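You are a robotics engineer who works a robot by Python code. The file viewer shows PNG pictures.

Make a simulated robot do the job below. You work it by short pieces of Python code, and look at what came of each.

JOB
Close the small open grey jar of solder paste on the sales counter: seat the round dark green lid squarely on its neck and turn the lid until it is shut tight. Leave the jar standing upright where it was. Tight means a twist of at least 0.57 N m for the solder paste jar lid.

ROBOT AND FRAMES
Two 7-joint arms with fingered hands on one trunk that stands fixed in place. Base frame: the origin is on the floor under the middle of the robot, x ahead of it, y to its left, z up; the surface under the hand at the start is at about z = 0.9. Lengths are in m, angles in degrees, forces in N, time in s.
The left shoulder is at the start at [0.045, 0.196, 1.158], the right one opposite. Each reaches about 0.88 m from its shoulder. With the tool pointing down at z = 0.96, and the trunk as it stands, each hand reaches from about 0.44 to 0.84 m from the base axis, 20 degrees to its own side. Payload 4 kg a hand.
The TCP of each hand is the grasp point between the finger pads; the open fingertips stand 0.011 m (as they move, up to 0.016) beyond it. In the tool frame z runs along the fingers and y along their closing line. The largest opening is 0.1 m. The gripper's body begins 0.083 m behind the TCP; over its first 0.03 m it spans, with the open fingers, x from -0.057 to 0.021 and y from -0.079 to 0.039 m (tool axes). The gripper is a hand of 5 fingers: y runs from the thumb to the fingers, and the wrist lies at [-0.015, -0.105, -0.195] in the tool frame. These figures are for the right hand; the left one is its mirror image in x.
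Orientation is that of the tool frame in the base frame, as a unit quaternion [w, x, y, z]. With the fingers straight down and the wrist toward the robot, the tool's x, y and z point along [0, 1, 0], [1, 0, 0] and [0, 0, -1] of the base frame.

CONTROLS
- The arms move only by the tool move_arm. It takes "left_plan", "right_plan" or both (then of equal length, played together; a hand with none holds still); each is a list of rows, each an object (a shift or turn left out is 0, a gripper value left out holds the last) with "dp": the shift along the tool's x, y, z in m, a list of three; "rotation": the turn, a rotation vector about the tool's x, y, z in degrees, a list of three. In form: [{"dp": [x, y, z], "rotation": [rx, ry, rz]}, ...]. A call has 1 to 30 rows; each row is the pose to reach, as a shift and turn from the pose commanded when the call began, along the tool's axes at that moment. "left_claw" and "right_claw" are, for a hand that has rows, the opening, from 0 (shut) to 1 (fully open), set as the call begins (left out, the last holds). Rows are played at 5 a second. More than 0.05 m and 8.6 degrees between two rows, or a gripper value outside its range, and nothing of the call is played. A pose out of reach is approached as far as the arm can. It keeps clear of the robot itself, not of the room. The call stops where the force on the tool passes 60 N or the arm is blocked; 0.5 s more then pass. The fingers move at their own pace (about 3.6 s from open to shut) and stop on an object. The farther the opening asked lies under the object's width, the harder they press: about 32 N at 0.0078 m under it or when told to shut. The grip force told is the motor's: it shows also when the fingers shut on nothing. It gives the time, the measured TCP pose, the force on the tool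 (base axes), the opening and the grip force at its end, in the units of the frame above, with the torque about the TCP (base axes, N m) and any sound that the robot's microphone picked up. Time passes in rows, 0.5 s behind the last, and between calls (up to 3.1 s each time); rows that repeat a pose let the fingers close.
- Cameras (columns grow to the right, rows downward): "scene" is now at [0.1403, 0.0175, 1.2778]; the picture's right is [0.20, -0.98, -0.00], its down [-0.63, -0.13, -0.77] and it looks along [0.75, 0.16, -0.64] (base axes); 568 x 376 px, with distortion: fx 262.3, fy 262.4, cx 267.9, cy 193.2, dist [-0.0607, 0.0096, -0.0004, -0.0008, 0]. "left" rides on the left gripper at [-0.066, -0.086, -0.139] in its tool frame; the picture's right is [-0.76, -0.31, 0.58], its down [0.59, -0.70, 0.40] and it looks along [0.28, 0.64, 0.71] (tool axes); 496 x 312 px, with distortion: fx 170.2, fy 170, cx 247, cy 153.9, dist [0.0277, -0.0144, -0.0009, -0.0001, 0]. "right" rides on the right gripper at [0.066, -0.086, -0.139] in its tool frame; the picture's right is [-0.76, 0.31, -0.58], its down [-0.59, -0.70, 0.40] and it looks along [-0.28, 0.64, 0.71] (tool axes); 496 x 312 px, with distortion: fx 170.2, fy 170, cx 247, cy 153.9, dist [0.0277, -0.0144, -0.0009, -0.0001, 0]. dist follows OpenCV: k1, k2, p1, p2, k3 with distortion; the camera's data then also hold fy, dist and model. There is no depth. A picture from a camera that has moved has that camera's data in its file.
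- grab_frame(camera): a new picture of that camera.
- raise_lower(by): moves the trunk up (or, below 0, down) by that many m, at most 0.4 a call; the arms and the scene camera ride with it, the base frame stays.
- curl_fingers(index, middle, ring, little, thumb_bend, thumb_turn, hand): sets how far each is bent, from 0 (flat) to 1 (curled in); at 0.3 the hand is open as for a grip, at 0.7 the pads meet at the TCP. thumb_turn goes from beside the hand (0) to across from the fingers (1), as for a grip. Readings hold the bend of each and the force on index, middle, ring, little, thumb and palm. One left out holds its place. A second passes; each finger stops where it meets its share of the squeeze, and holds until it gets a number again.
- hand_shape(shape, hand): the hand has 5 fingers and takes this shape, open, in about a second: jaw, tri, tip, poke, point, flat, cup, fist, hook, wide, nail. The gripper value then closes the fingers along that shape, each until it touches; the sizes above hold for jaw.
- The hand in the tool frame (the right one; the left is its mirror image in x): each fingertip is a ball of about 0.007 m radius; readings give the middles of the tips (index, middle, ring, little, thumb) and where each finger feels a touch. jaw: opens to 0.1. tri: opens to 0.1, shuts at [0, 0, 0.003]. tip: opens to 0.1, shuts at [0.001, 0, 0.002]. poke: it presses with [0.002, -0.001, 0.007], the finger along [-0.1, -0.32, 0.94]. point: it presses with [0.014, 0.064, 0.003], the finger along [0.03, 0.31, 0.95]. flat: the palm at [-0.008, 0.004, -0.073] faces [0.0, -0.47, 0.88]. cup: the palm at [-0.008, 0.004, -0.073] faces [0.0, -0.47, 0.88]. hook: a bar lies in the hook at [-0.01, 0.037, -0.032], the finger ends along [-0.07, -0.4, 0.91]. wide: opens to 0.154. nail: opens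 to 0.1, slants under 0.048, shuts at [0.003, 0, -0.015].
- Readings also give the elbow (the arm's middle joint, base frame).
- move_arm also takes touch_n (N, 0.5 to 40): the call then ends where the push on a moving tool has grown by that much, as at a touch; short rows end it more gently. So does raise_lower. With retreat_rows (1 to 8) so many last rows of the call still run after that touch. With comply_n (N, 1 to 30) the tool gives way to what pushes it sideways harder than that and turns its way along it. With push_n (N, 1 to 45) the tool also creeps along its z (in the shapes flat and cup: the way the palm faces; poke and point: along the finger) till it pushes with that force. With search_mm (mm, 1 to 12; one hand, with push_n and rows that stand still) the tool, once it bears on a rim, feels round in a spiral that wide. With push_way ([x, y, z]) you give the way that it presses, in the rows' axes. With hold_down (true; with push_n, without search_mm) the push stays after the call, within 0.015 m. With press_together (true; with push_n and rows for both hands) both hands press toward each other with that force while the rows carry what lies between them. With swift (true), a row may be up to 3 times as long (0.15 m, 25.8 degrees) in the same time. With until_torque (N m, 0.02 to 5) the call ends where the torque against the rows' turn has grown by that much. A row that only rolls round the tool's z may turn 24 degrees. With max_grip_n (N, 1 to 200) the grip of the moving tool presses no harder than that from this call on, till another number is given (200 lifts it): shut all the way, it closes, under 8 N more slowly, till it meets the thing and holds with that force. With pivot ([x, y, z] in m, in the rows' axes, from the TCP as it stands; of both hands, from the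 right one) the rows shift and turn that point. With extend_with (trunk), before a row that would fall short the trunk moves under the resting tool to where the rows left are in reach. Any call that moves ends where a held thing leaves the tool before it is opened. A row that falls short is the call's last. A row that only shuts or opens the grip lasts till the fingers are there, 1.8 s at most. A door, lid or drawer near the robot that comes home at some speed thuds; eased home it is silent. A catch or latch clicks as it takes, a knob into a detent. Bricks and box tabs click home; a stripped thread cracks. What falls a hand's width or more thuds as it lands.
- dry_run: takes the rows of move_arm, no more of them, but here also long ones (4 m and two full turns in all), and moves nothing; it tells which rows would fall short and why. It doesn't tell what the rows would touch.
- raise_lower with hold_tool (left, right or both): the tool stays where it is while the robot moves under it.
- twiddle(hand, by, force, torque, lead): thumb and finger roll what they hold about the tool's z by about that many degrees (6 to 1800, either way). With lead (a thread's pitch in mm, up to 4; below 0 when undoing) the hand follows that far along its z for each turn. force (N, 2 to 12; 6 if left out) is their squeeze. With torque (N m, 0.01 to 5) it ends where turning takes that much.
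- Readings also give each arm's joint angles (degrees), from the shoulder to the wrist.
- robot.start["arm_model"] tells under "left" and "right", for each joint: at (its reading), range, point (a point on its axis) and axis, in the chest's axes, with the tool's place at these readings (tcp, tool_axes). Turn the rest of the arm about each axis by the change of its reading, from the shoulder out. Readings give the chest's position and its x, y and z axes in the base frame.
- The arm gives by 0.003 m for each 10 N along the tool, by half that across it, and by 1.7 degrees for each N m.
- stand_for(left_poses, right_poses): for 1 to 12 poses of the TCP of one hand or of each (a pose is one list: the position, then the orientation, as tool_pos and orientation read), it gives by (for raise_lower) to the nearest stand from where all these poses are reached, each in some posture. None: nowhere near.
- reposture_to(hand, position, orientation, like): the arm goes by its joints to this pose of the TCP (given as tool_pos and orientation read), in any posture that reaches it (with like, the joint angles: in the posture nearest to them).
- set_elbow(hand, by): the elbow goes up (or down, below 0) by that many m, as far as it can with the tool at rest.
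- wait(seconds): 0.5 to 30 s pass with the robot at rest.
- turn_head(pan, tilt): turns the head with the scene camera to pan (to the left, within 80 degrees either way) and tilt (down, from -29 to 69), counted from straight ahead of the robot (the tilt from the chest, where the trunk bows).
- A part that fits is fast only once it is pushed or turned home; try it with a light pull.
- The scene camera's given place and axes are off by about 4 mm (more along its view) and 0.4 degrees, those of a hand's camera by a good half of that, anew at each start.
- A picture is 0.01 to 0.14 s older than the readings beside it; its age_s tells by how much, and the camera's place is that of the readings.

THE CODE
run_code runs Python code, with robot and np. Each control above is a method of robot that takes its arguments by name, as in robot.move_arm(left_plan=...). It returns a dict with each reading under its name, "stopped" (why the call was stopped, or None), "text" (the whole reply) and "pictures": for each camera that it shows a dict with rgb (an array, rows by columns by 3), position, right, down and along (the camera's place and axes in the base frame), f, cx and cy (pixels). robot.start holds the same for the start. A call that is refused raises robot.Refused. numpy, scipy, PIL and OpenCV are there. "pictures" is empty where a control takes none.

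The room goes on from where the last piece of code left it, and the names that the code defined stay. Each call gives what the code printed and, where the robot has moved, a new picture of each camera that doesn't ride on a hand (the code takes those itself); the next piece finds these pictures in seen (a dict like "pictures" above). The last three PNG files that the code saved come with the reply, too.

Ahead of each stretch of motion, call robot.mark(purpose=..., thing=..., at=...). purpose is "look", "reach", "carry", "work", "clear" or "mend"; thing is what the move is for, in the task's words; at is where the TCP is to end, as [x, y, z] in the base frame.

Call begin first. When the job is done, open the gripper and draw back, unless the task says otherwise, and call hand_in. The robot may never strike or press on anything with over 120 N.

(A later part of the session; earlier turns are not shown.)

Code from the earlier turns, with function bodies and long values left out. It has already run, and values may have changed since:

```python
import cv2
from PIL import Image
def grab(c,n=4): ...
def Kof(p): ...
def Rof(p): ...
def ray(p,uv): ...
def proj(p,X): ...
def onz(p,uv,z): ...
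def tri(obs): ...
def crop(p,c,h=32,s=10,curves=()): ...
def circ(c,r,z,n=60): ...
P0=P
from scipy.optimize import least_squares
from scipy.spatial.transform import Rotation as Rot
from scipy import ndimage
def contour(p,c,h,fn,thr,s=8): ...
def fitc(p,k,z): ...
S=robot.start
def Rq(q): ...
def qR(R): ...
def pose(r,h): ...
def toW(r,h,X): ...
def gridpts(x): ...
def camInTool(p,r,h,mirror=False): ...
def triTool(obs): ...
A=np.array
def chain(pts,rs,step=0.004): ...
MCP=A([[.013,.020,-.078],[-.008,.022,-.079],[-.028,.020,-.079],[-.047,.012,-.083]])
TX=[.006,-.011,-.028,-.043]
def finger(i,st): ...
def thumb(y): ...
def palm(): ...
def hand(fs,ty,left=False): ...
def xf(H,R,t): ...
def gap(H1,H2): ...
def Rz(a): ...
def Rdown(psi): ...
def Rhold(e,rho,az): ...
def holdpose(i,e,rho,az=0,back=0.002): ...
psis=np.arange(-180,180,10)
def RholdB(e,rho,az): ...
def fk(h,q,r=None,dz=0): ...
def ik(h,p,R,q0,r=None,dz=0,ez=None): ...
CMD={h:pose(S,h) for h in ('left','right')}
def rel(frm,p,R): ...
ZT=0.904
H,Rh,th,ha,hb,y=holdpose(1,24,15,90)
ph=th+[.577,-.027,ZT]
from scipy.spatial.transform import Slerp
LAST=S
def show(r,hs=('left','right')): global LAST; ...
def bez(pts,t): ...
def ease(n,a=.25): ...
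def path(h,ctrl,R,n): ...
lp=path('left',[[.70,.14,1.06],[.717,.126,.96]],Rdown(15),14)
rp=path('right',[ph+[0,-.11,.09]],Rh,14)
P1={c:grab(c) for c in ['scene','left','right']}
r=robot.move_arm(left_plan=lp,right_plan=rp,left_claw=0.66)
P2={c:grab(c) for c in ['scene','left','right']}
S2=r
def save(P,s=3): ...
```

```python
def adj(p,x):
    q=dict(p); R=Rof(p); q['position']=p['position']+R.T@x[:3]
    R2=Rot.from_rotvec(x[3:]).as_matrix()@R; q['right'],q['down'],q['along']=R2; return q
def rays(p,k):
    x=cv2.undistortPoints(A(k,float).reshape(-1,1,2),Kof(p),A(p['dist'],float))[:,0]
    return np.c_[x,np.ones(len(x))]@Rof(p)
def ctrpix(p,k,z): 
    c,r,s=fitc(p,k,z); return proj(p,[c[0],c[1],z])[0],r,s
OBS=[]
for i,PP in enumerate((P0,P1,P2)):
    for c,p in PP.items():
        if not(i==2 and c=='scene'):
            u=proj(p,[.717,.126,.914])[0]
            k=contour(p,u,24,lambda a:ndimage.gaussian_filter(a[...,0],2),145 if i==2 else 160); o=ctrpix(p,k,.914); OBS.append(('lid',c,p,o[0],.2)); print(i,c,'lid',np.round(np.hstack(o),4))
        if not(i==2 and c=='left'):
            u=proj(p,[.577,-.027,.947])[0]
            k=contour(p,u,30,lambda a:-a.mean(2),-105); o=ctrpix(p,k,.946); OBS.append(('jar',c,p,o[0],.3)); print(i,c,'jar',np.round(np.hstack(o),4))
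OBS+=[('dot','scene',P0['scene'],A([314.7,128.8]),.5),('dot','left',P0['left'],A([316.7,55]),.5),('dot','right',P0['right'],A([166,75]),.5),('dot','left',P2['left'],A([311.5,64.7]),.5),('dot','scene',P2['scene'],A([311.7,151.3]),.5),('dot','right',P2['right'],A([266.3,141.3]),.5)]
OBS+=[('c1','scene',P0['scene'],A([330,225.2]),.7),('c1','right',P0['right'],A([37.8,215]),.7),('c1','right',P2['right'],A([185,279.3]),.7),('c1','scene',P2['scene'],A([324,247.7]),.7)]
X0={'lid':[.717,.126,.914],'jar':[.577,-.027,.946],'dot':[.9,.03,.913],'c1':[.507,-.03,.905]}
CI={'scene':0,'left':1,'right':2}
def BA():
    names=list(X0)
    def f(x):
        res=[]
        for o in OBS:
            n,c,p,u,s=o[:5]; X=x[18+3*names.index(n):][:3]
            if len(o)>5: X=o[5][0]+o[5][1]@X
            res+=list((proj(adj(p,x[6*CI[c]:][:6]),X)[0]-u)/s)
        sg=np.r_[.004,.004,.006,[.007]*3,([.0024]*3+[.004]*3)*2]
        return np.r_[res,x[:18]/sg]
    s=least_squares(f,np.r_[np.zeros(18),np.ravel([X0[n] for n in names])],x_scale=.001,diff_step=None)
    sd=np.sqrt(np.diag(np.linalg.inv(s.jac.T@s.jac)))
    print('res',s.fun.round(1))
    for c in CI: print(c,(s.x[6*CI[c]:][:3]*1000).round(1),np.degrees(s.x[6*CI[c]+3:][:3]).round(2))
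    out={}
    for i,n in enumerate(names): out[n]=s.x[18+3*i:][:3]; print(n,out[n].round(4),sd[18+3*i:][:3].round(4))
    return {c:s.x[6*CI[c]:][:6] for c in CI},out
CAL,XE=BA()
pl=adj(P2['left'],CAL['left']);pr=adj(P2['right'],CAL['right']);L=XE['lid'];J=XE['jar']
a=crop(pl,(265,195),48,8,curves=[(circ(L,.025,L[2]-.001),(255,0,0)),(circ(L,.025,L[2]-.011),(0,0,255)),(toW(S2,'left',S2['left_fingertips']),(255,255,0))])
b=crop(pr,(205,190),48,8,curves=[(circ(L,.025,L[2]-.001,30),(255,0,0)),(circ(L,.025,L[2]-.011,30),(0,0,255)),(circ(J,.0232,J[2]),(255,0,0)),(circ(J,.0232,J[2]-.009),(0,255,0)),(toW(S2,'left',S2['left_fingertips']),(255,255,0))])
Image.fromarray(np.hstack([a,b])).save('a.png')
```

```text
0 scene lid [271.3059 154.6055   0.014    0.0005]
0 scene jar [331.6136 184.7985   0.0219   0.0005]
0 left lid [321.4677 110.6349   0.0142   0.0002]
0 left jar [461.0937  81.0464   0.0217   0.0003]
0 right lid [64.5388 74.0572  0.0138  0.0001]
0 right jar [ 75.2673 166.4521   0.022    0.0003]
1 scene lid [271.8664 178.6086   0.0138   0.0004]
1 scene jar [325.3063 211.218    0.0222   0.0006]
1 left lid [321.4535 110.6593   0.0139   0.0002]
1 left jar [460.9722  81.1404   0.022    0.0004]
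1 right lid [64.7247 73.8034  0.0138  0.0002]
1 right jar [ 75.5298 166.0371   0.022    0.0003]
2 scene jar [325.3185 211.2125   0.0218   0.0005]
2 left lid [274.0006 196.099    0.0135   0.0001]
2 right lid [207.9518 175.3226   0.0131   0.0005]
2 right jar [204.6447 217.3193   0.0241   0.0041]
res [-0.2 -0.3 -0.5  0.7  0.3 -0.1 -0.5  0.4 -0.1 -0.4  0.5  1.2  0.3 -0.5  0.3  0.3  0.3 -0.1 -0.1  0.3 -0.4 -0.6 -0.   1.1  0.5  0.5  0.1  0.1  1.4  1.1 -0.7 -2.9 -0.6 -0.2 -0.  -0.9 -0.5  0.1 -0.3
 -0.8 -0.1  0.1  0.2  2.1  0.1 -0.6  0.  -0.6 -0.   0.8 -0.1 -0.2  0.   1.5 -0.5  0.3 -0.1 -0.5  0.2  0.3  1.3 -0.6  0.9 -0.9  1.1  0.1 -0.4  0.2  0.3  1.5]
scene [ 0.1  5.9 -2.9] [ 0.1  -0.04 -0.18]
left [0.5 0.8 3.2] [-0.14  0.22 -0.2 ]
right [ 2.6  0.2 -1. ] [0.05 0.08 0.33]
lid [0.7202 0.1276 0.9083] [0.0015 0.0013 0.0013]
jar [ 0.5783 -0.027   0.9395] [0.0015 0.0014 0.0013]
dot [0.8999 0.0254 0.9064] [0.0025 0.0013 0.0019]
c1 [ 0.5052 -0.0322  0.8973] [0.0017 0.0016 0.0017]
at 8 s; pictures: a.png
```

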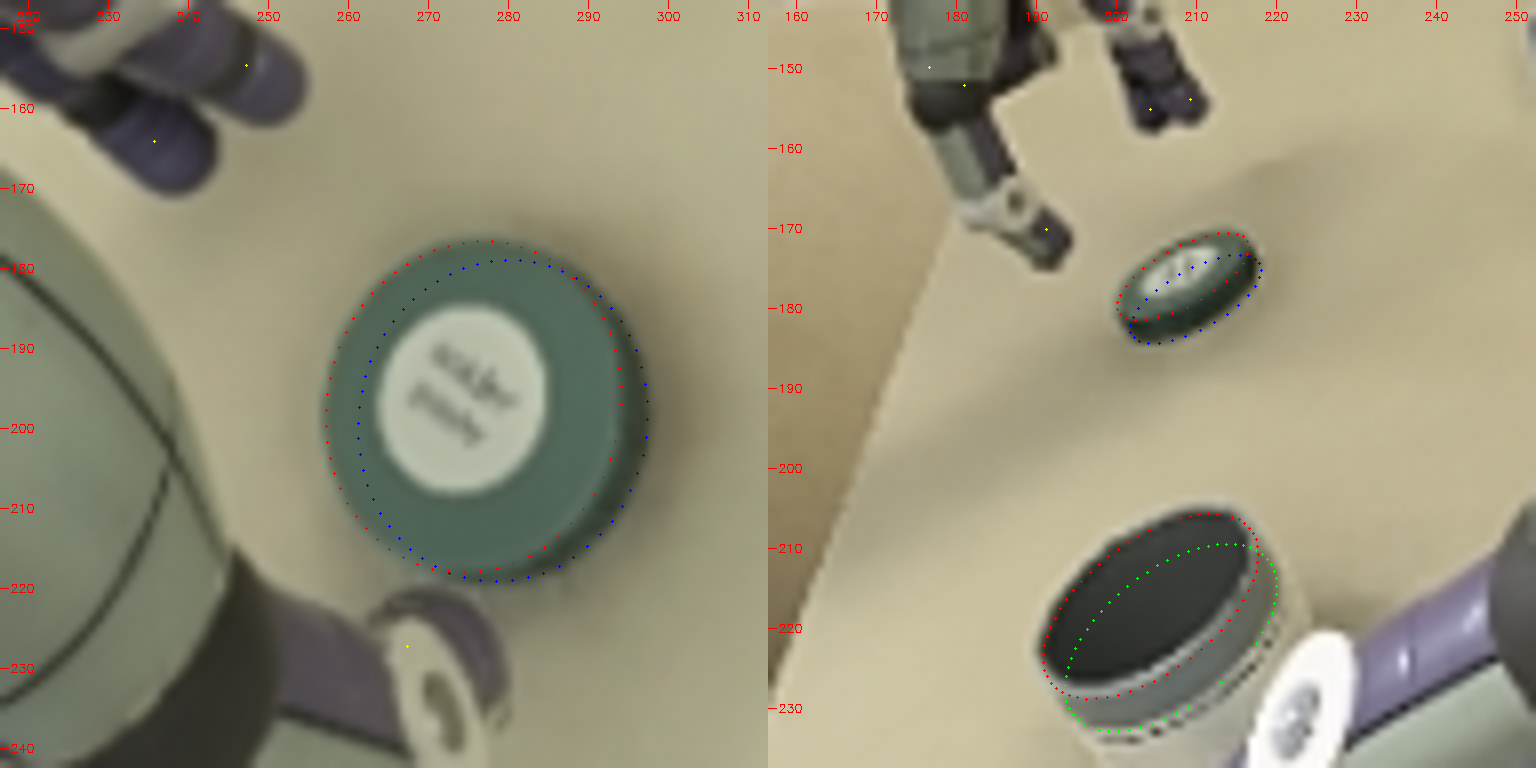

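```python
p=P2['right']; k=contour(p,(204,216),30,lambda a:-a.mean(2),-88); o=ctrpix(p,k,.94); print(o)
OBS[15]=('jar','right',p,o[0],.3)
CAL,XE=BA()
L=XE['lid'];J=XE['jar']
t,R=pose(S2,'left'); print('lid in tool',R.T@(L-t))
pl=adj(P2['left'],CAL['left']);pr=adj(P2['right'],CAL['right']);ps=adj(P2['scene'],CAL['scene'])
for n,ul,ur in (('idx',(249.3,157),(209,154.5)),('mid',(238,165.8),(204.5,155.3)),('thumb',(271.5,229.5),(191.3,171.7))):
    X,e=tri([(pl,ul),(pr,ur)]); print(n,R.T@(X-t),e)
a=crop(ps,(420,190),50,9,curves=[(toW(S2,'right',S2['right_fingertips']),(255,255,0))])
b=crop(ps,(510,220),50,9,curves=[(toW(S2,'right',[-.015,-.105,-.195]),(255,255,0))])
Image.fromarray(np.hstack([a,b])).save('a.png')
```

```text
(array([203.84801144, 215.60143477]), np.float64(0.0220824621665449), np.float64(0.0005246801026805517))
res [-0.1 -0.1 -0.3  0.2  0.2  0.1 -0.4  0.1  0.  -0.1  0.2  0.7  0.1 -0.2  0.2 -0.   0.3  0.1  0.   0.1 -0.2 -0.3 -0.3  0.5  0.3  0.2 -0.   0.1  0.8  0.1 -0.1 -1.1 -0.4 -0.1 -0.  -0.7 -0.2  0.1 -0.2
 -0.5 -0.   0.2  0.   1.5  0.1 -0.1  0.2 -0.  -0.2  0.  -0.3  0.2  0.2  0.8 -0.5  0.5 -0.1 -0.  -0.3 -0.   0.8 -0.3  0.5 -0.2  0.8  0.2 -0.5 -0.2  0.2  1. ]
scene [ 0.6  3.3 -2.8] [ 0.2  -0.05 -0.02]
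left [-0.7 -0.   1.8] [-0.07  0.11 -0.04]
right [ 2.   0.6 -1.2] [-0.05  0.04  0.22]
lid [0.72   0.1273 0.9101] [0.0015 0.0013 0.0013]
jar [ 0.5781 -0.0271  0.9428] [0.0015 0.0013 0.0012]
dot [0.9    0.0254 0.908 ] [0.0025 0.0013 0.0019]
c1 [ 0.5053 -0.0325  0.8994] [0.0017 0.0016 0.0017]
lid in tool [-0.00011054  0.00277958  0.05063212]
idx [-0.00980399  0.03631517  0.00338654] [array([ 0.02, -0.13]), array([-0.04,  0.04])]
mid [0.00701709 0.03657005 0.00315311] [array([ 0.14, -0.72]), array([-0.23,  0.19])]
thumb [-0.00053839 -0.0429519   0.00504909] [array([-0.21,  0.62]), array([ 0.21, -0.09])]
at 8 s; pictures: a.png
```

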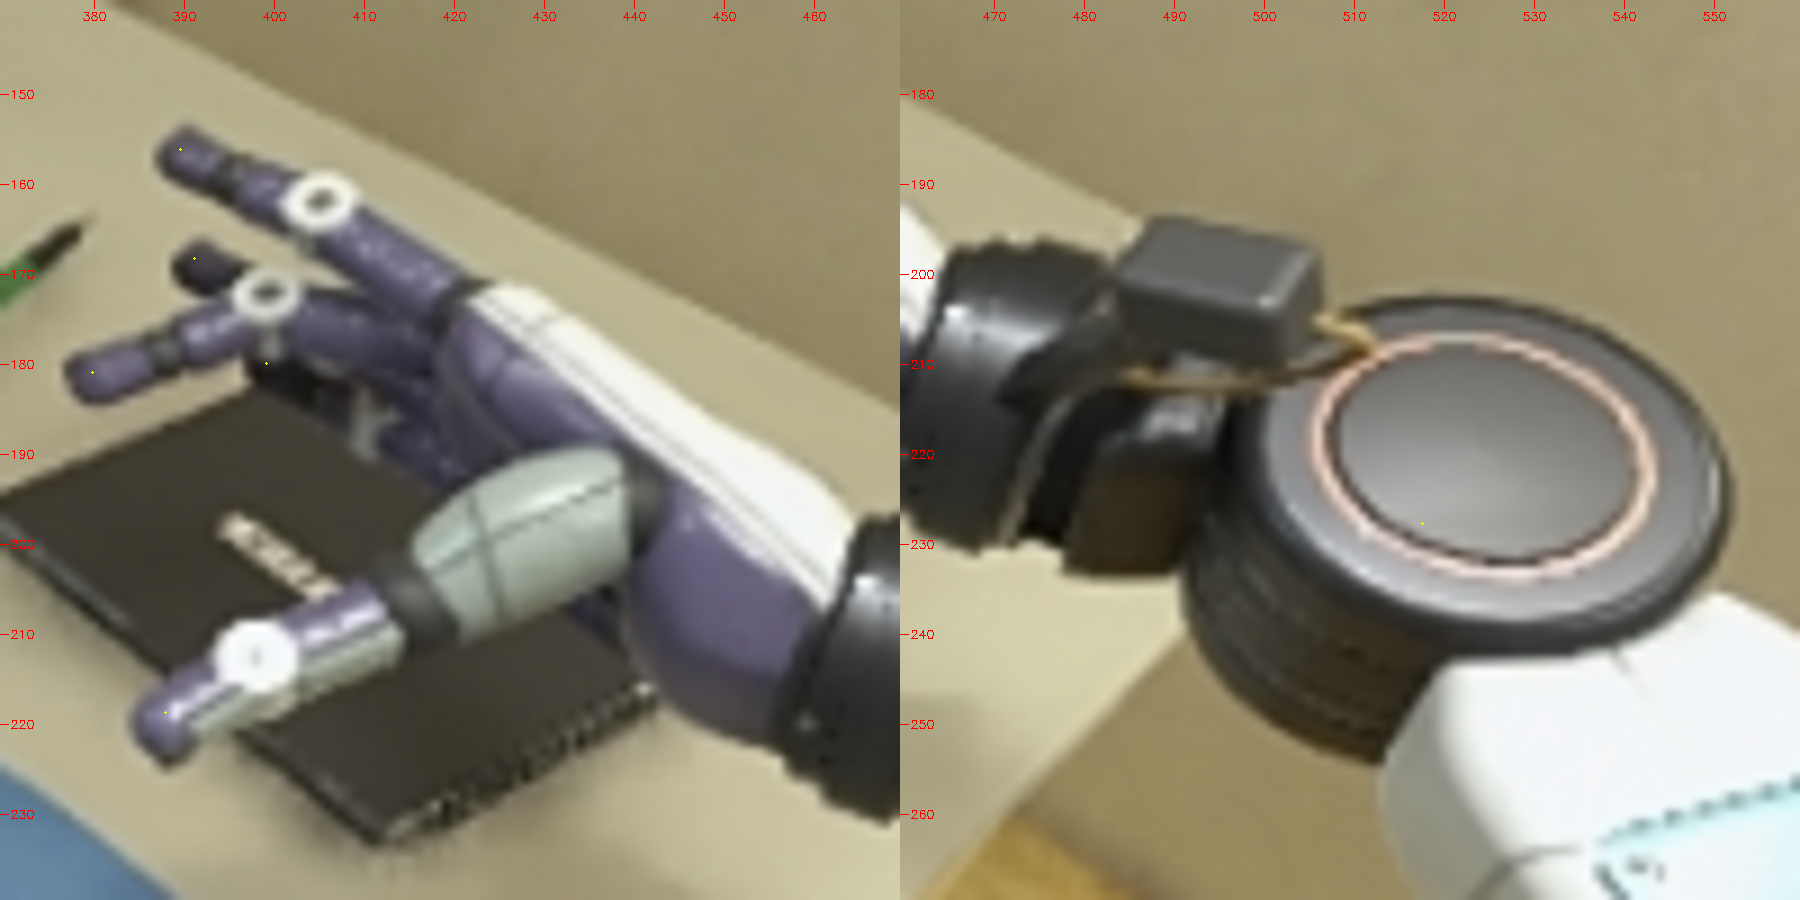

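```python
t,R=pose(LAST,'left')
g=t+R@A([0.0003,0.0037,0]); print(g)
robot.mark(purpose='reach',thing='dark green lid',at=[float(g[0]),float(g[1]),.911])
zs=[.955,.950,.945,.940,.935,.930,.925,.921,.918,.916,.9145,.9135,.9125,.9115,.9105,.9095,.9085,.9075,.9065]
rows=[rel((t,R),np.r_[t[:2]+(g-t)[:2]*min(1,(i+1)/5),z],Rdown(15)) for i,z in enumerate(zs)]
r=robot.move_arm(left_plan=rows,touch_n=2.5,left_claw=0.62); show(r,['left'])
P3={c:grab(c) for c in ['left','right']}; S3=r
a=crop(P3['left'],(255,195),55,7); b=crop(P3['right'],(205,172),35,11)
Image.fromarray(np.hstack([a,b])).save('a.png')
```

```text
[0.72079729 0.12774458 0.9607022 ]
t 11.9 stopped stopped in row 16 (left hand): the force on the tool changed by as much as was asked; the commanded pose now lies on the row's line, as far along as the tool got
   left_tool_pos: [0.7194, 0.1274, 0.9119]
   left_orientation: [0.002, 0.609, 0.793, -0.002]
   left_contact_force: [-0.3, -0.5, -0.2]
   left_ft_torque: [0.02, 0.0, 0.01]
   left_finger_gap: 0.0627
   left_gripper_force: 0.1
   left_shape: tri
   left_bend: [0.45, 0.45, 0.94, 0.96, 0.45, 1.0]
   left_finger forces: [0.0, 0.1, 0.0, 0.0, 0.0, 0.1]
   left_fingertips: [[-0.0092, 0.0384, 0.0044], [0.0087, 0.0371, 0.0037], [0.0245, -0.016, -0.0409], [0.0342, -0.0164, -0.0482], [0.0001, -0.0389, 0.0024]]
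   left_joint angles: [58.6, 12.4, -44.3, 58.9, 16.8, -72.3, 45.7]
   left_elbow: [0.324, 0.2496, 1.0757]
   left joints allow a turn about the tool's z of: [70.0, -40.0]
   chest position: [0.0111, 0.0008, 1.2493]
   stopped in row 16 (left hand): the force on the tool changed by as much as was asked; the commanded pose now lies on the row's line, as far along as the tool got
at 12 s; pictures: scene, a.png
```

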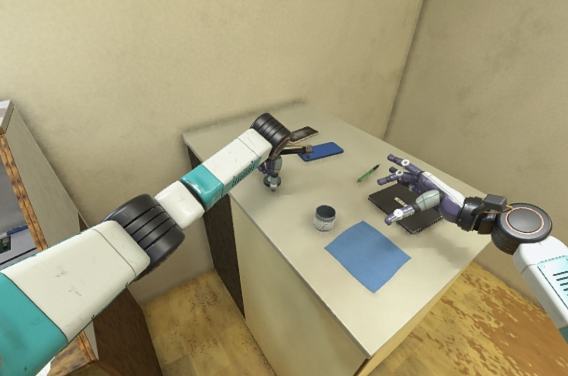

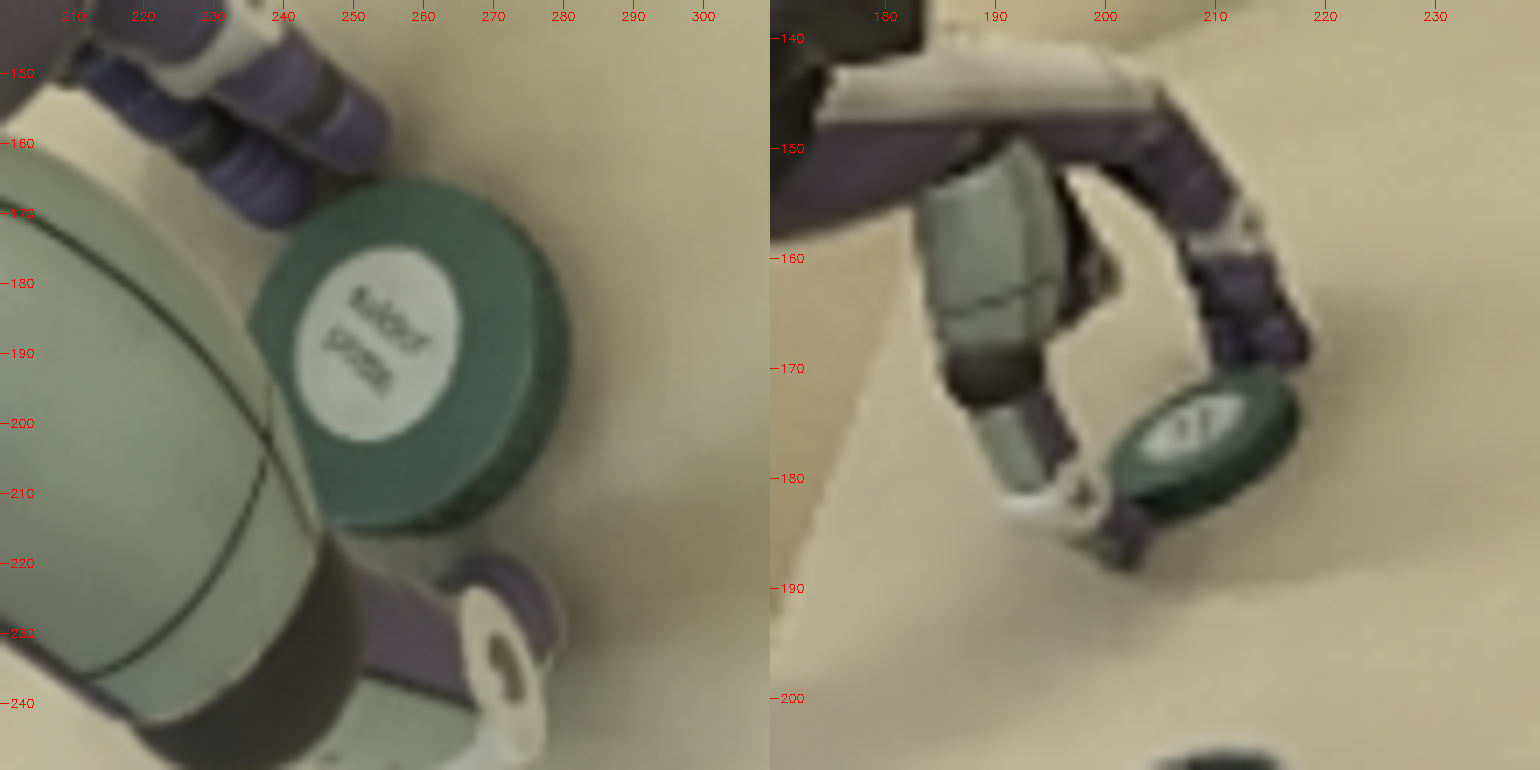

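```python
p=P3['left']; k=contour(p,(253,188),24,lambda a:ndimage.gaussian_filter(a[...,0],2),108); o=ctrpix(p,k,.911); print(o)
OBS.append(('lid','left',p,o[0],.2)); CAL,XE=BA()
t,R=pose(LAST,'left'); print('lid in tool',R.T@(XE['lid']-t))
r=robot.move_arm(left_plan=[{'dp':[0,0,0.0003]}]*4,left_claw=0.0,max_grip_n=14); show(r,['left'])
P4={c:grab(c) for c in ['left','right']}; S4=r
a=crop(P4['left'],(255,195),55,7); b=crop(P4['right'],(205,172),35,11)
Image.fromarray(np.hstack([a,b])).save('a.png')
```

```text
(array([253.01653649, 188.20387394]), np.float64(0.014103682570521818), np.float64(0.00010235729145917958))
res [-0.2  0.2 -0.2  0.3  0.   0.1 -0.3  0.3 -0.1 -0.1  0.3  0.6 -0.1 -0.3  0.3 -0.1  0.1  0.1  0.1  0.2 -0.3 -0.3 -0.2  0.4  0.4  0.1  1.3  1.8  0.9  0.3 -0.2 -1.1 -0.1 -0.2 -0.2 -1.5 -0.1 -0.  -0.4
  0.2  0.2  0.   0.2  1.5  0.1 -0.1  0.3 -0.1 -0.3  0.1 -0.3  0.2 -0.9 -1.7  0.1  1.1 -0.6  0.6 -0.1  0.1 -0.3 -0.4  0.2  0.9  0.5 -0.8  0.8  0.5 -0.8 -0.   0.1  1. ]
scene [ 0.5  4.2 -3.9] [ 0.23 -0.03  0.05]
left [-0.8 -1.   0.6] [ 0.2   0.12 -0.18]
right [ 1.9  1.3 -2. ] [-0.01  0.02  0.24]
lid [0.7194 0.1277 0.9089] [0.0015 0.0013 0.0013]
jar [ 0.5771 -0.0272  0.9422] [0.0015 0.0013 0.0012]
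dot [0.9002 0.0254 0.9069] [0.0025 0.0013 0.0019]
c1 [ 0.5041 -0.0327  0.8988] [0.0016 0.0016 0.0017]
lid in tool [0.00028177 0.00010963 0.00302596]
t 14.2 stopped None
   left_tool_pos: [0.722, 0.1267, 0.9123]
   left_orientation: [0.002, 0.609, 0.793, -0.002]
   left_contact_force: [-1.2, 0.5, 2.0]
   left_mean force: [0.52, -0.43, 2.37]
   left_ft_torque: [-0.02, 0.09, 0.03]
   left_finger_gap: 0.0433
   left_gripper_force: 13.6
   left_shape: tri
   left_bend: [0.54, 0.54, 1.0, 1.0, 0.52, 1.0]
   left_finger forces: [6.6, 7.3, 0.0, 0.0, 13.8, 0.0]
   left_fingertips: [[-0.0084, 0.0269, 0.0036], [0.0082, 0.0285, 0.0045], [0.0232, -0.0194, -0.0532], [0.0309, -0.0167, -0.0633], [-0.0005, -0.0332, 0.0037]]
   left_touch: [[-0.008, 0.022, 0.0039], [0.0077, 0.0233, 0.0045], -, -, [-0.0003, -0.027, 0.0038]]
   left_joint angles: [58.7, 12.2, -44.3, 58.6, 16.8, -72.2, 45.7]
   left_elbow: [0.3249, 0.2464, 1.0802]
   left joints allow a turn about the tool's z of: [70.0, -40.0]
   chest position: [0.0111, 0.0007, 1.2493]
at 14 s; pictures: scene, a.png
```

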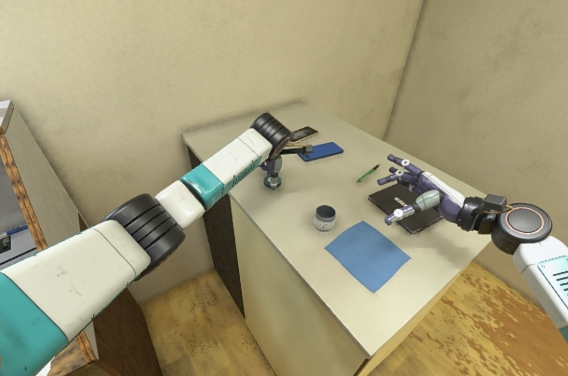

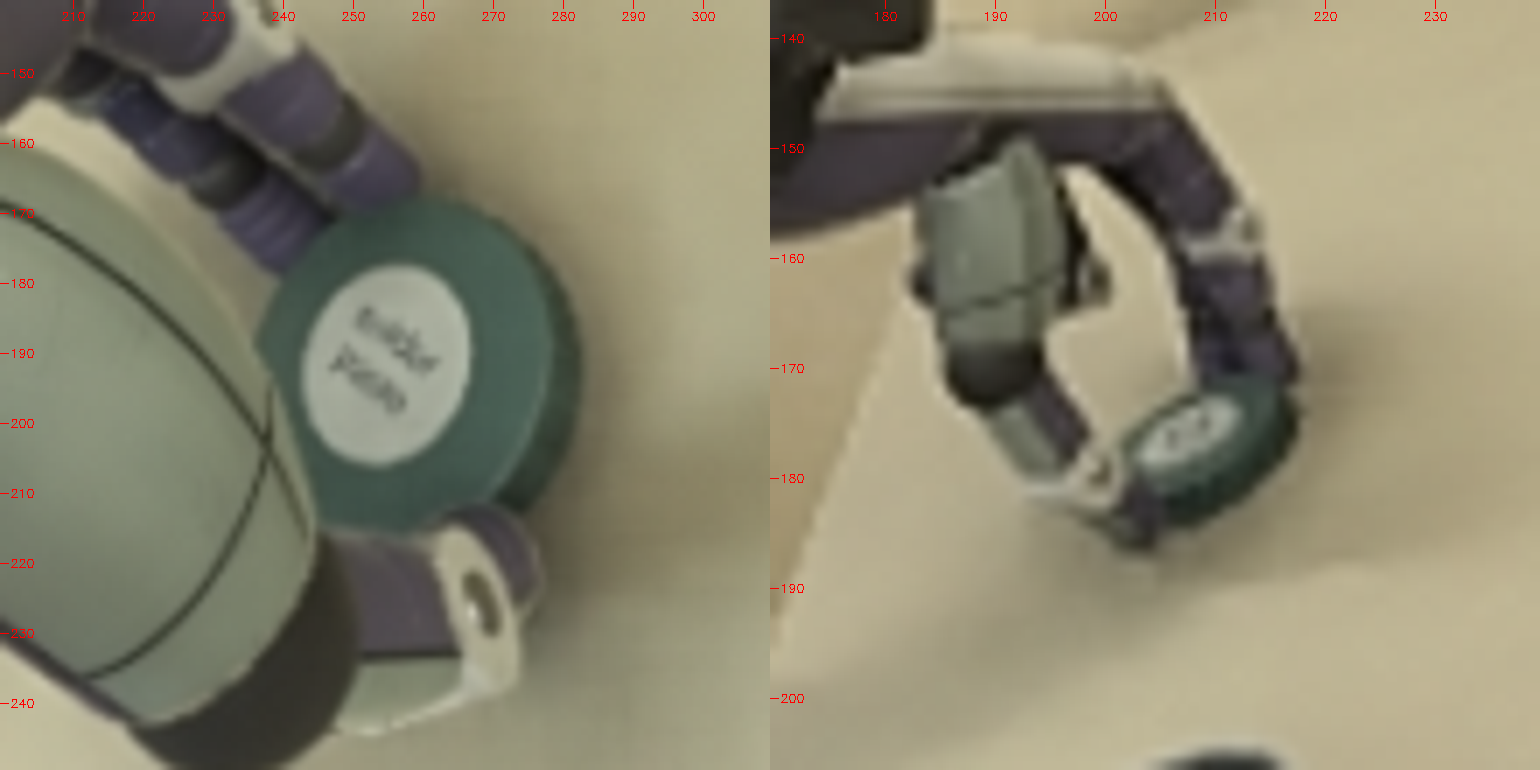

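```python
ZT=0.900
FLAT=[(0.0121,0.0921,-0.0268),(-.01,.099,-.023),(-0.0327,0.0937,-0.0259),(-0.0538,0.0712,-0.0377)]
def thumb(y):
    d=y+.058
    return chain([[.009,-.037,-.095],[.007,-.045+.2*d,-.07],[.005,-.049+.3*d,-.055],[.001,-.061+.7*d,-.02],[0,y,.0035]],[.016,.017,.012,.0105,.0075])
def palm():
    o=[]
    for m,hx in zip(MCP,[.004,-.01,-.024,-.038]): o+=chain([m,[hx,-.04,-.11]],[.012,.017])
    o+=chain([[-.015,-.06,-.135],[-.015,-.08,-.162]],[.033,.035])+[np.r_[-.015,-.105,-.195,.058]]
    o+=chain([[.07,-.095,-.15],[.03,-.08,-.155]],[.022,.015])
    return o
LH=[hand([(.0085,.030,.004),(-.0085,.030,.004),'fist','fist'],-.032,True),hand([(.0085,.036,.004),(-.0085,.036,.004),'fist','fist'],-.037,True)]
LW=[np.vstack([xf(H,Rdown(s),[0,0,.045]) for H in LH]) for s in psis]
def holdpose(i,e,rho,az=0,back=0.002,cl=.003):
    R=Rhold(e,rho,az); tz=[.002,.004,0,-.015][i]
    for y in np.arange(.036,.01,-.0005):
        a=R@A([TX[i],y,tz]);b=R@A([0,-y,.0035])
        if np.linalg.norm((a-b)[:2])<.063:break
    fs=list(FLAT);fs[i]=(TX[i],y,tz)
    H=xf(hand(fs,-y),R,0); t=-(a+b)/2-back*Rz(az)[:,0]; k=(H[:,2]-H[:,3]).argmin(); t[2]=cl-(H[k,2]-H[k,3])
    t[2]=max(t[2],.0075+cl+.001-(R@A([0,-.042,.0035]))[2])
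    return xf(H,np.eye(3),t),R,t,(a+t)[2],(b+t)[2],y
print(psis.tolist())
for i in (1,2):
  for e in (24,27,30):
    for rho in (10,15,20):
        H,R,t,ha,hb,y=holdpose(i,e,rho); k=(H[:,2]-H[:,3]).argmin()
        print(i,e,rho,'h',round(t[2],3),round(ha,3),round(hb,3),H[k].round(2),(A([gap(H,L) for L in LW])*1000).round().astype(int).tolist())
J=XE['jar']
for sg in (1,-1):
    q=A(LAST['left_joint angles'])
    for psi in range(0,165,15):
        q,err,el=ik('left',A([J[0],J[1],.948]),Rdown(sg*psi),q,LAST); print(sg*psi,q.round(),round(err,1),el.round(2))
```

```text
[-180, -170, -160, -150, -140, -130, -120, -110, -100, -90, -80, -70, -60, -50, -40, -30, -20, -10, 0, 10, 20, 30, 40, 50, 60, 70, 80, 90, 100, 110, 120, 130, 140, 150, 160, 170]
1 24 10 h 0.032 0.025 0.025 [-0.05 -0.08  0.01  0.01] [7, 2, -3, -8, -9, -7, -8, -9, -6, -3, -3, -5, -5, -3, 0, 4, 8, 8, 4, 2, 0, -4, -7, -9, -8, -5, -2, -4, -5, -4, -4, -5, -3, 0, 4, 10]
1 24 15 h 0.025 0.021 0.017 [-0.05 -0.08  0.01  0.01] [7, 2, -3, -6, -7, -5, -7, -6, -4, -1, 2, 4, 3, 3, 4, 8, 12, 7, 3, 0, -2, -3, -6, -7, -6, -3, 1, 3, 2, 1, 1, 3, 3, 4, 7, 10]
1 24 20 h 0.027 0.026 0.016 [-0.2   0.1   0.06  0.06] [6, 1, -4, -9, -11, -9, -10, -11, -8, -5, -3, 0, 3, 4, 5, 8, 11, 5, 1, -2, -4, -6, -9, -11, -10, -7, -4, -1, -2, -3, -3, -2, -2, -1, 1, 4]
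1 27 10 h 0.029 0.022 0.023 [-0.05 -0.08  0.01  0.01] [7, 2, -3, -7, -8, -6, -8, -8, -5, -2, -1, -4, -4, -2, 0, 3, 7, 5, 2, -1, -2, -4, -7, -9, -7, -4, 0, -2, -4, -3, -3, -4, -2, 0, 4, 10]
1 27 15 h 0.023 0.019 0.014 [-0.05 -0.08  0.01  0.01] [7, 1, -3, -6, -6, -4, -6, -6, -2, 1, 3, 5, 3, 3, 5, 8, 10, 4, 0, -2, -4, -5, -6, -7, -5, -1, 2, 1, 0, -1, 0, 1, 2, 3, 6, 9]
1 27 20 h 0.026 0.024 0.015 [-0.    0.03  0.01  0.01] [5, 0, -4, -9, -11, -9, -10, -11, -8, -5, -2, 1, 4, 4, 5, 8, 9, 3, -2, -4, -6, -7, -9, -12, -10, -7, -3, -3, -4, -5, -6, -5, -4, -3, -1, 2]
1 30 10 h 0.026 0.02 0.02 [-0.06 -0.08  0.01  0.01] [7, 2, -3, -7, -8, -5, -8, -7, -4, 0, 0, -2, -3, -2, 0, 2, 5, 3, -1, -4, -5, -5, -6, -8, -6, -3, -2, -3, -3, -3, -2, -2, -2, 0, 4, 8]
1 30 15 h 0.023 0.018 0.014 [-0.05 -0.08  0.01  0.01] [5, 1, -3, -7, -8, -5, -8, -7, -4, 0, 3, 4, 2, 2, 3, 5, 7, 2, -3, -5, -7, -7, -6, -8, -6, -2, -2, -3, -4, -4, -4, -2, -1, 0, 2, 6]
1 30 20 h 0.026 0.024 0.015 [-0.    0.03  0.01  0.01] [3, 0, -4, -9, -12, -10, -10, -12, -9, -6, -3, 1, 3, 3, 4, 7, 6, 0, -4, -7, -9, -10, -10, -12, -12, -8, -5, -7, -8, -9, -9, -8, -7, -6, -4, -1]
2 24 10 h 0.032 0.011 0.026 [-0.05 -0.08  0.01  0.01] [7, 6, 5, 5, 6, 5, 5, 3, 0, -3, -6, -7, -6, -4, -1, 2, 6, 3, -1, -4, -5, -5, -4, -2, 1, -1, -4, -6, -6, -5, -6, -6, -4, 0, 3, 7]
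2 24 15 h 0.028 0.01 0.02 [-0.01 -0.03  0.01  0.01] [5, 3, 3, 4, 4, 3, 4, 6, 6, 4, 1, -1, -1, 0, 2, 6, 6, 1, -3, -5, -7, -8, -7, -5, -2, 1, -1, -2, -4, -5, -5, -3, -2, -1, 1, 4]
2 24 20 h 0.027 0.012 0.017 [-0.2   0.1   0.06  0.06] [3, 1, 0, 1, 1, 1, 1, 2, 5, 7, 4, 3, 2, 2, 4, 8, 5, 0, -5, -8, -10, -10, -10, -8, -5, -1, -2, -4, -6, -8, -8, -7, -6, -5, -3, -1]
2 27 10 h 0.03 0.01 0.024 [-0.01 -0.03  0.01  0.01] [4, 3, 3, 4, 3, 3, 4, 4, 1, -2, -5, -6, -6, -5, -2, 0, 4, 0, -4, -7, -8, -8, -7, -5, -1, -2, -5, -6, -6, -6, -6, -6, -4, -2, 1, 5]
2 27 15 h 0.028 0.01 0.019 [-0.01 -0.03  0.01  0.01] [2, 1, 0, 1, 1, 1, 1, 3, 6, 3, 0, -1, -2, -1, 1, 3, 4, -2, -6, -8, -10, -10, -10, -8, -4, -2, -5, -6, -7, -8, -8, -7, -5, -4, -2, 1]
2 27 20 h 0.026 0.011 0.016 [-0.01 -0.03  0.01  0.01] [0, -2, -3, -2, -2, -2, -2, 0, 2, 5, 5, 3, 2, 2, 4, 6, 2, -3, -8, -10, -12, -13, -13, -11, -8, -4, -6, -7, -9, -11, -11, -10, -8, -7, -6, -3]
2 30 10 h 0.03 0.01 0.024 [-0.01 -0.03  0.01  0.01] [1, 0, 0, 1, 0, 0, 1, 3, 1, -2, -6, -7, -7, -6, -4, -2, 2, -3, -7, -10, -10, -10, -9, -7, -3, -6, -9, -9, -10, -10, -9, -8, -7, -5, -2, 2]
2 30 15 h 0.027 0.01 0.019 [-0.01 -0.03  0.01  0.01] [-1, -2, -3, -2, -2, -2, -2, 0, 3, 3, 0, -2, -3, -2, 0, 1, 1, -5, -9, -11, -12, -13, -12, -10, -7, -7, -9, -10, -11, -12, -12, -10, -8, -7, -5, -2]
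2 30 20 h 0.026 0.011 0.016 [-0.01 -0.03  0.01  0.01] [-3, -5, -5, -5, -4, -5, -5, -3, -1, 3, 4, 2, 0, 0, 3, 4, -1, -6, -11, -13, -15, -16, -15, -13, -10, -7, -10, -11, -13, -14, -14, -13, -12, -10, -8, -6]
0 [ 51.  10. -52.  93.  15. -92.  52.] 0.0 [0.3  0.23 1.04]
15 [  51.    5.  -52.   90.    8. -100.   63.] 0.0 [0.3  0.21 1.03]
30 [  51.    1.  -52.   84.    2. -107.   74.] 0.0 [0.3  0.18 1.04]
45 [  52.   -4.  -50.   77.   -3. -114.   84.] 0.0 [0.3  0.15 1.05]
60 [  47.  -18.  -32.   68.  -29. -115.   82.] 0.0 [0.28 0.08 1.04]
75 [  50.  -23.  -24.   58.  -36. -115.   93.] 11.4 [0.28 0.05 1.06]
90 [  79.  -10.  -86.   44.   54. -115.  140.] 0.0 [0.36 0.11 1.18]
105 [  80.  -18.  -84.   25.   55. -115.  145.] 0.0 [0.34 0.06 1.19]
120 [  82.  -23.  -91.   11.   68. -113.  152.] 10.0 [0.33 0.03 1.2 ]
135 [  83.  -22.  -98.   11.   84. -113.  166.] 20.1 [0.33 0.04 1.2 ]
150 [  81.  -23.  -23.    5.   15. -115.  172.] 28.5 [0.34 0.05 1.22]
0 [ 51.  10. -52.  93.  15. -92.  52.] 0.0 [0.3  0.23 1.04]
-15 [ 51.  14. -52.  94.  24. -84.  39.] 0.0 [0.3  0.25 1.04]
-30 [ 52.  16. -51.  93.  35. -77.  23.] 0.0 [0.3  0.27 1.05]
-45 [ 53.  18. -50.  89.  46. -73.   6.] 0.0 [0.3  0.28 1.05]
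-60 [ 55.  17. -49.  84.  58. -72. -14.] 0.0 [0.31 0.28 1.06]
-75 [ 57.  16. -48.  76.  68. -75. -33.] 0.0 [0.32 0.27 1.07]
-90 [ 60.  12. -48.  67.  76. -81. -52.] 0.0 [0.33 0.25 1.09]
-105 [ 64.   8. -48.  56.  81. -88. -69.] 0.0 [0.34 0.22 1.11]
-120 [ 69.   3. -50.  43.  83. -95. -87.] 0.0 [0.35 0.19 1.13]
-135 [  76.   -6.  -52.   21.   83. -102. -110.] 0.0 [0.36 0.14 1.17]
-150 [  81.  -11.  -70.   11.   95. -104. -127.] 11.2 [0.36 0.1  1.2 ]
at 14 s; pictures: none, as the robot has not moved
```

```python
robot.mark(purpose='reach',thing='grey jar of solder paste',at=[.577,-.03,.928])
r=robot.curl_fingers(middle=0,ring=0.43,thumb_bend=0.49,hand='right'); show(r,['right'])
for e in (22,23,24,25):
    for rho in (14,16,18):
      for back in (0.001,0.004):
        H,R,t,ha,hb,y=holdpose(2,e,rho,back=back); k=(H[:,2]-H[:,3]).argmin()
        print(e,rho,back,'h',round(t[2],3),round(ha,3),round(hb,3),'wrist',(R@[-.015,-.105,-.195]+t)[2].round(3),np.roll((A([gap(H,L) for L in LW])*1000).round().astype(int),4)[:22].tolist())
print(np.roll(psis,4)[:22])
```

```text
t 15.5 stopped None
   right_tool_pos: [0.5757, -0.1413, 1.0155]
   right_orientation: [-0.332, 0.51, 0.666, 0.431]
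   right_contact_force: [-0.3, 0.0, 0.6]
   right_mean force: [-0.18, -0.25, 0.05]
   right_ft_torque: [0.01, -0.01, -0.02]
   right_finger_gap: 0.1327
   right_gripper_force: 0.2
   right_shape: fingers
   right_bend: [0.0, 0.05, 0.36, 0.0, 0.16, 1.0]
   right_finger forces: [0.0, 0.0, 0.0, 0.0, 0.0, 0.0]
   right_fingertips: [[0.0121, 0.0921, -0.0268], [-0.0104, 0.0952, -0.0171], [-0.0287, 0.0496, 0.0007], [-0.0538, 0.0712, -0.0377], [0.0009, -0.052, 0.0053]]
   right_joint angles: [27.1, 40.3, -21.3, 91.2, 105.8, -42.5, 3.6]
   right_elbow: [0.1735, -0.4091, 1.0131]
   chest position: [0.0111, 0.0007, 1.2493]
22 14 0.001 h 0.029 0.01 0.021 wrist 0.065 [-1, 1, 3, 6, 6, 5, 4, 5, 5, 5, 5, 7, 5, 2, 0, -1, -2, -1, 2, 6, 8, 2]
22 14 0.004 h 0.029 0.01 0.021 wrist 0.065 [0, 2, 5, 8, 9, 7, 7, 7, 8, 7, 7, 8, 6, 4, 1, -1, -1, 0, 3, 7, 10, 5]
22 16 0.001 h 0.028 0.01 0.02 wrist 0.061 [-1, 0, 2, 5, 6, 4, 3, 4, 4, 4, 4, 6, 6, 4, 2, 0, 0, 0, 3, 7, 7, 2]
22 16 0.004 h 0.028 0.01 0.02 wrist 0.061 [1, 2, 4, 7, 8, 6, 6, 6, 7, 6, 7, 8, 8, 5, 3, 1, 1, 2, 4, 8, 10, 5]
22 18 0.001 h 0.031 0.015 0.022 wrist 0.061 [-5, -4, -2, 0, 4, 3, 2, 2, 2, 2, 2, 3, 4, 2, 0, -1, -2, 0, 2, 7, 7, 1]
22 18 0.004 h 0.031 0.015 0.022 wrist 0.061 [-3, -2, -1, 2, 6, 5, 4, 3, 3, 3, 3, 4, 6, 3, 1, -1, -1, 0, 3, 7, 9, 4]
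23 14 0.001 h 0.029 0.01 0.021 wrist 0.068 [-1, 0, 2, 5, 5, 4, 4, 4, 4, 4, 5, 6, 5, 2, 0, -2, -2, -1, 2, 5, 7, 1]
23 14 0.004 h 0.029 0.01 0.021 wrist 0.068 [-1, 2, 4, 7, 8, 7, 6, 7, 7, 6, 7, 8, 6, 4, 1, -1, -1, 0, 3, 6, 9, 4]
23 16 0.001 h 0.028 0.01 0.019 wrist 0.064 [-2, -1, 1, 4, 5, 3, 3, 3, 3, 3, 3, 5, 7, 4, 2, 1, 0, 0, 3, 6, 6, 1]
23 16 0.004 h 0.028 0.01 0.019 wrist 0.064 [0, 1, 3, 6, 7, 6, 5, 6, 6, 5, 6, 8, 8, 6, 3, 1, 1, 2, 4, 8, 9, 4]
23 18 0.001 h 0.028 0.011 0.018 wrist 0.061 [-4, -3, -1, 1, 4, 2, 1, 2, 2, 2, 2, 4, 6, 5, 3, 1, 0, 1, 3, 7, 6, 0]
23 18 0.004 h 0.028 0.011 0.018 wrist 0.061 [-2, -1, 1, 3, 6, 5, 4, 4, 5, 4, 5, 6, 9, 6, 4, 2, 2, 2, 4, 8, 8, 3]
24 14 0.001 h 0.029 0.01 0.021 wrist 0.071 [-2, -1, 1, 4, 5, 3, 3, 3, 3, 3, 4, 5, 5, 2, -1, -2, -3, -1, 1, 4, 6, 1]
24 14 0.004 h 0.029 0.01 0.021 wrist 0.071 [-1, 1, 3, 6, 7, 6, 5, 6, 6, 5, 6, 8, 6, 3, 1, -1, -1, 0, 2, 6, 8, 3]
24 16 0.001 h 0.027 0.01 0.019 wrist 0.067 [-3, -2, 0, 3, 4, 2, 2, 2, 2, 2, 3, 4, 7, 4, 2, 0, -1, 0, 3, 6, 5, 0]
24 16 0.004 h 0.027 0.01 0.019 wrist 0.067 [-1, 0, 2, 5, 6, 5, 4, 5, 5, 4, 5, 7, 8, 6, 3, 1, 1, 1, 3, 7, 8, 3]
24 18 0.001 h 0.026 0.01 0.017 wrist 0.063 [-4, -3, -1, 1, 3, 1, 1, 1, 1, 1, 1, 3, 6, 6, 4, 2, 1, 1, 4, 7, 5, -1]
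24 18 0.004 h 0.026 0.01 0.017 wrist 0.063 [-2, -1, 1, 3, 5, 4, 3, 4, 4, 3, 4, 5, 8, 7, 5, 3, 2, 2, 4, 8, 8, 2]
25 14 0.001 h 0.028 0.01 0.021 wrist 0.075 [-3, -2, 0, 3, 4, 2, 2, 2, 2, 2, 3, 5, 5, 2, -1, -2, -3, -2, 1, 3, 5, 0]
25 14 0.004 h 0.028 0.01 0.021 wrist 0.075 [-1, 0, 2, 5, 6, 5, 4, 5, 5, 5, 5, 7, 6, 3, 0, -1, -2, -1, 2, 5, 7, 2]
25 16 0.001 h 0.027 0.01 0.019 wrist 0.071 [-4, -3, -1, 2, 3, 1, 1, 1, 2, 1, 2, 3, 6, 4, 1, 0, -1, -1, 2, 5, 4, -1]
25 16 0.004 h 0.027 0.01 0.019 wrist 0.071 [-2, -1, 1, 4, 5, 4, 3, 4, 4, 4, 4, 6, 8, 5, 2, 1, 0, 1, 3, 7, 7, 2]
25 18 0.001 h 0.026 0.01 0.017 wrist 0.066 [-5, -4, -2, 0, 2, 0, 0, 0, 0, 0, 1, 2, 5, 6, 4, 2, 1, 1, 3, 6, 4, -2]
25 18 0.004 h 0.026 0.01 0.017 wrist 0.066 [-3, -2, -1, 2, 4, 3, 2, 3, 3, 3, 3, 5, 7, 7, 5, 3, 2, 2, 4, 8, 7, 1]
[ 140  150  160  170 -180 -170 -160 -150 -140 -130 -120 -110 -100  -90  -80  -70  -60  -50  -40  -30  -20  -10]
at 16 s; pictures: scene
```

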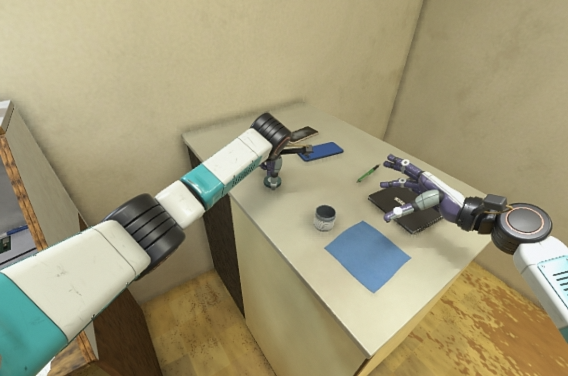

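```python
J=XE['jar'].copy()
H,Rh,th,ha,hb,y=holdpose(2,23,16,90,back=.004); ph=th+[J[0],J[1],ZT]; print(ph,y)
CL_=A([0.0004,-0.0022,0])
Rl=Rdown(10); pl_=A([J[0],J[1],.967])-Rl@CL_
t,R=pose(LAST,'left')
lp=path('left',[t+[0,0,.07],pl_+[.02,.02,.04],pl_],Rl,14)
rp=path('right',[ph+[0,-.075,.03],ph+[0,-.035,.014]],Rh,14)
print(robot.dry_run(left_plan=lp,right_plan=rp)['text'])
robot.mark(purpose='carry',thing='dark green lid',at=pl_.tolist())
r=robot.move_arm(left_plan=lp,right_plan=rp); show(r)
P5={c:grab(c) for c in ['scene','left','right']}; S5=r; save(P5)
```

```text
[ 0.57323609 -0.02753603  0.92754451] 0.02849999999999999
left max step 0.028 0.5
right max step 0.012 0.1
every row is in reach
left fingertips at the last pose, as now bent (base frame): [[0.606, -0.031, 0.961], [0.604, -0.014, 0.961], [0.555, -0.008, 1.02], [0.555, 0.002, 1.028], [0.545, -0.032, 0.962]]
right fingertips at the last pose, as now bent (base frame): [[0.658, -0.073, 0.987], [0.667, -0.072, 0.964], [0.627, -0.067, 0.929], [0.657, -0.111, 0.927], [0.522, -0.064, 0.928]]
t 17.5 stopped stopped in row 8 (left hand): the held thing left the tool; the commanded pose is now the measured one
   left_tool_pos: [0.6508, 0.0527, 0.9817]
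   left_orientation: [-0.001, 0.627, 0.779, 0.0]
   left_contact_force: [-1.1, 0.2, -0.2]
   left_ft_torque: [-0.01, -0.02, 0.01]
   left_finger_gap: 0.017
   left_gripper_force: 0.0
   left_shape: tri
   left_bend: [0.62, 0.64, 0.93, 0.96, 0.63, 1.0]
   left_finger forces: [0.1, 0.0, 0.0, 0.0, 0.0, 0.0]
   left_fingertips: [[-0.0095, 0.0172, 0.0038], [0.0091, 0.0146, 0.0042], [0.0239, -0.0163, -0.0408], [0.0325, -0.0161, -0.0494], [-0.0005, -0.0168, 0.0033]]
   left_joint angles: [56.7, 11.5, -45.1, 81.4, 15.2, -91.8, 51.1]
   left_elbow: [0.3221, 0.2421, 1.0664]
   right_tool_pos: [0.573, -0.0998, 0.9663]
   right_orientation: [-0.333, 0.506, 0.665, 0.436]
   right_contact_force: [0.4, 0.2, -0.4]
   right_ft_torque: [0.0, 0.02, -0.02]
   right_finger_gap: 0.1334
   right_gripper_force: 0.1
   right_shape: fingers
   right_bend: [0.0, 0.0, 0.42, 0.0, 0.19, 1.0]
   right_finger forces: [0.0, 0.0, 0.1, 0.1, 0.0, 0.0]
   right_fingertips: [[0.0121, 0.0921, -0.0268], [-0.0097, 0.1017, -0.0225], [-0.0279, 0.0423, 0.0018], [-0.0538, 0.0712, -0.0377], [0.0009, -0.052, 0.0053]]
   right_joint angles: [24.6, 33.8, -23.2, 88.2, 103.9, -39.5, -2.0]
   right_elbow: [0.1698, -0.3761, 0.9894]
   left joints allow a turn about the tool's z of: [110.0, -80.0]
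   right joints allow a turn about the tool's z of: [170.0, -80.0]
   chest position: [0.0114, 0.0009, 1.2493]
   heard: thud
   stopped in row 8 (left hand): the held thing left the tool; the commanded pose is now the measured one
at 19 s; pictures: scene, scene.png, left.png, right.png
```

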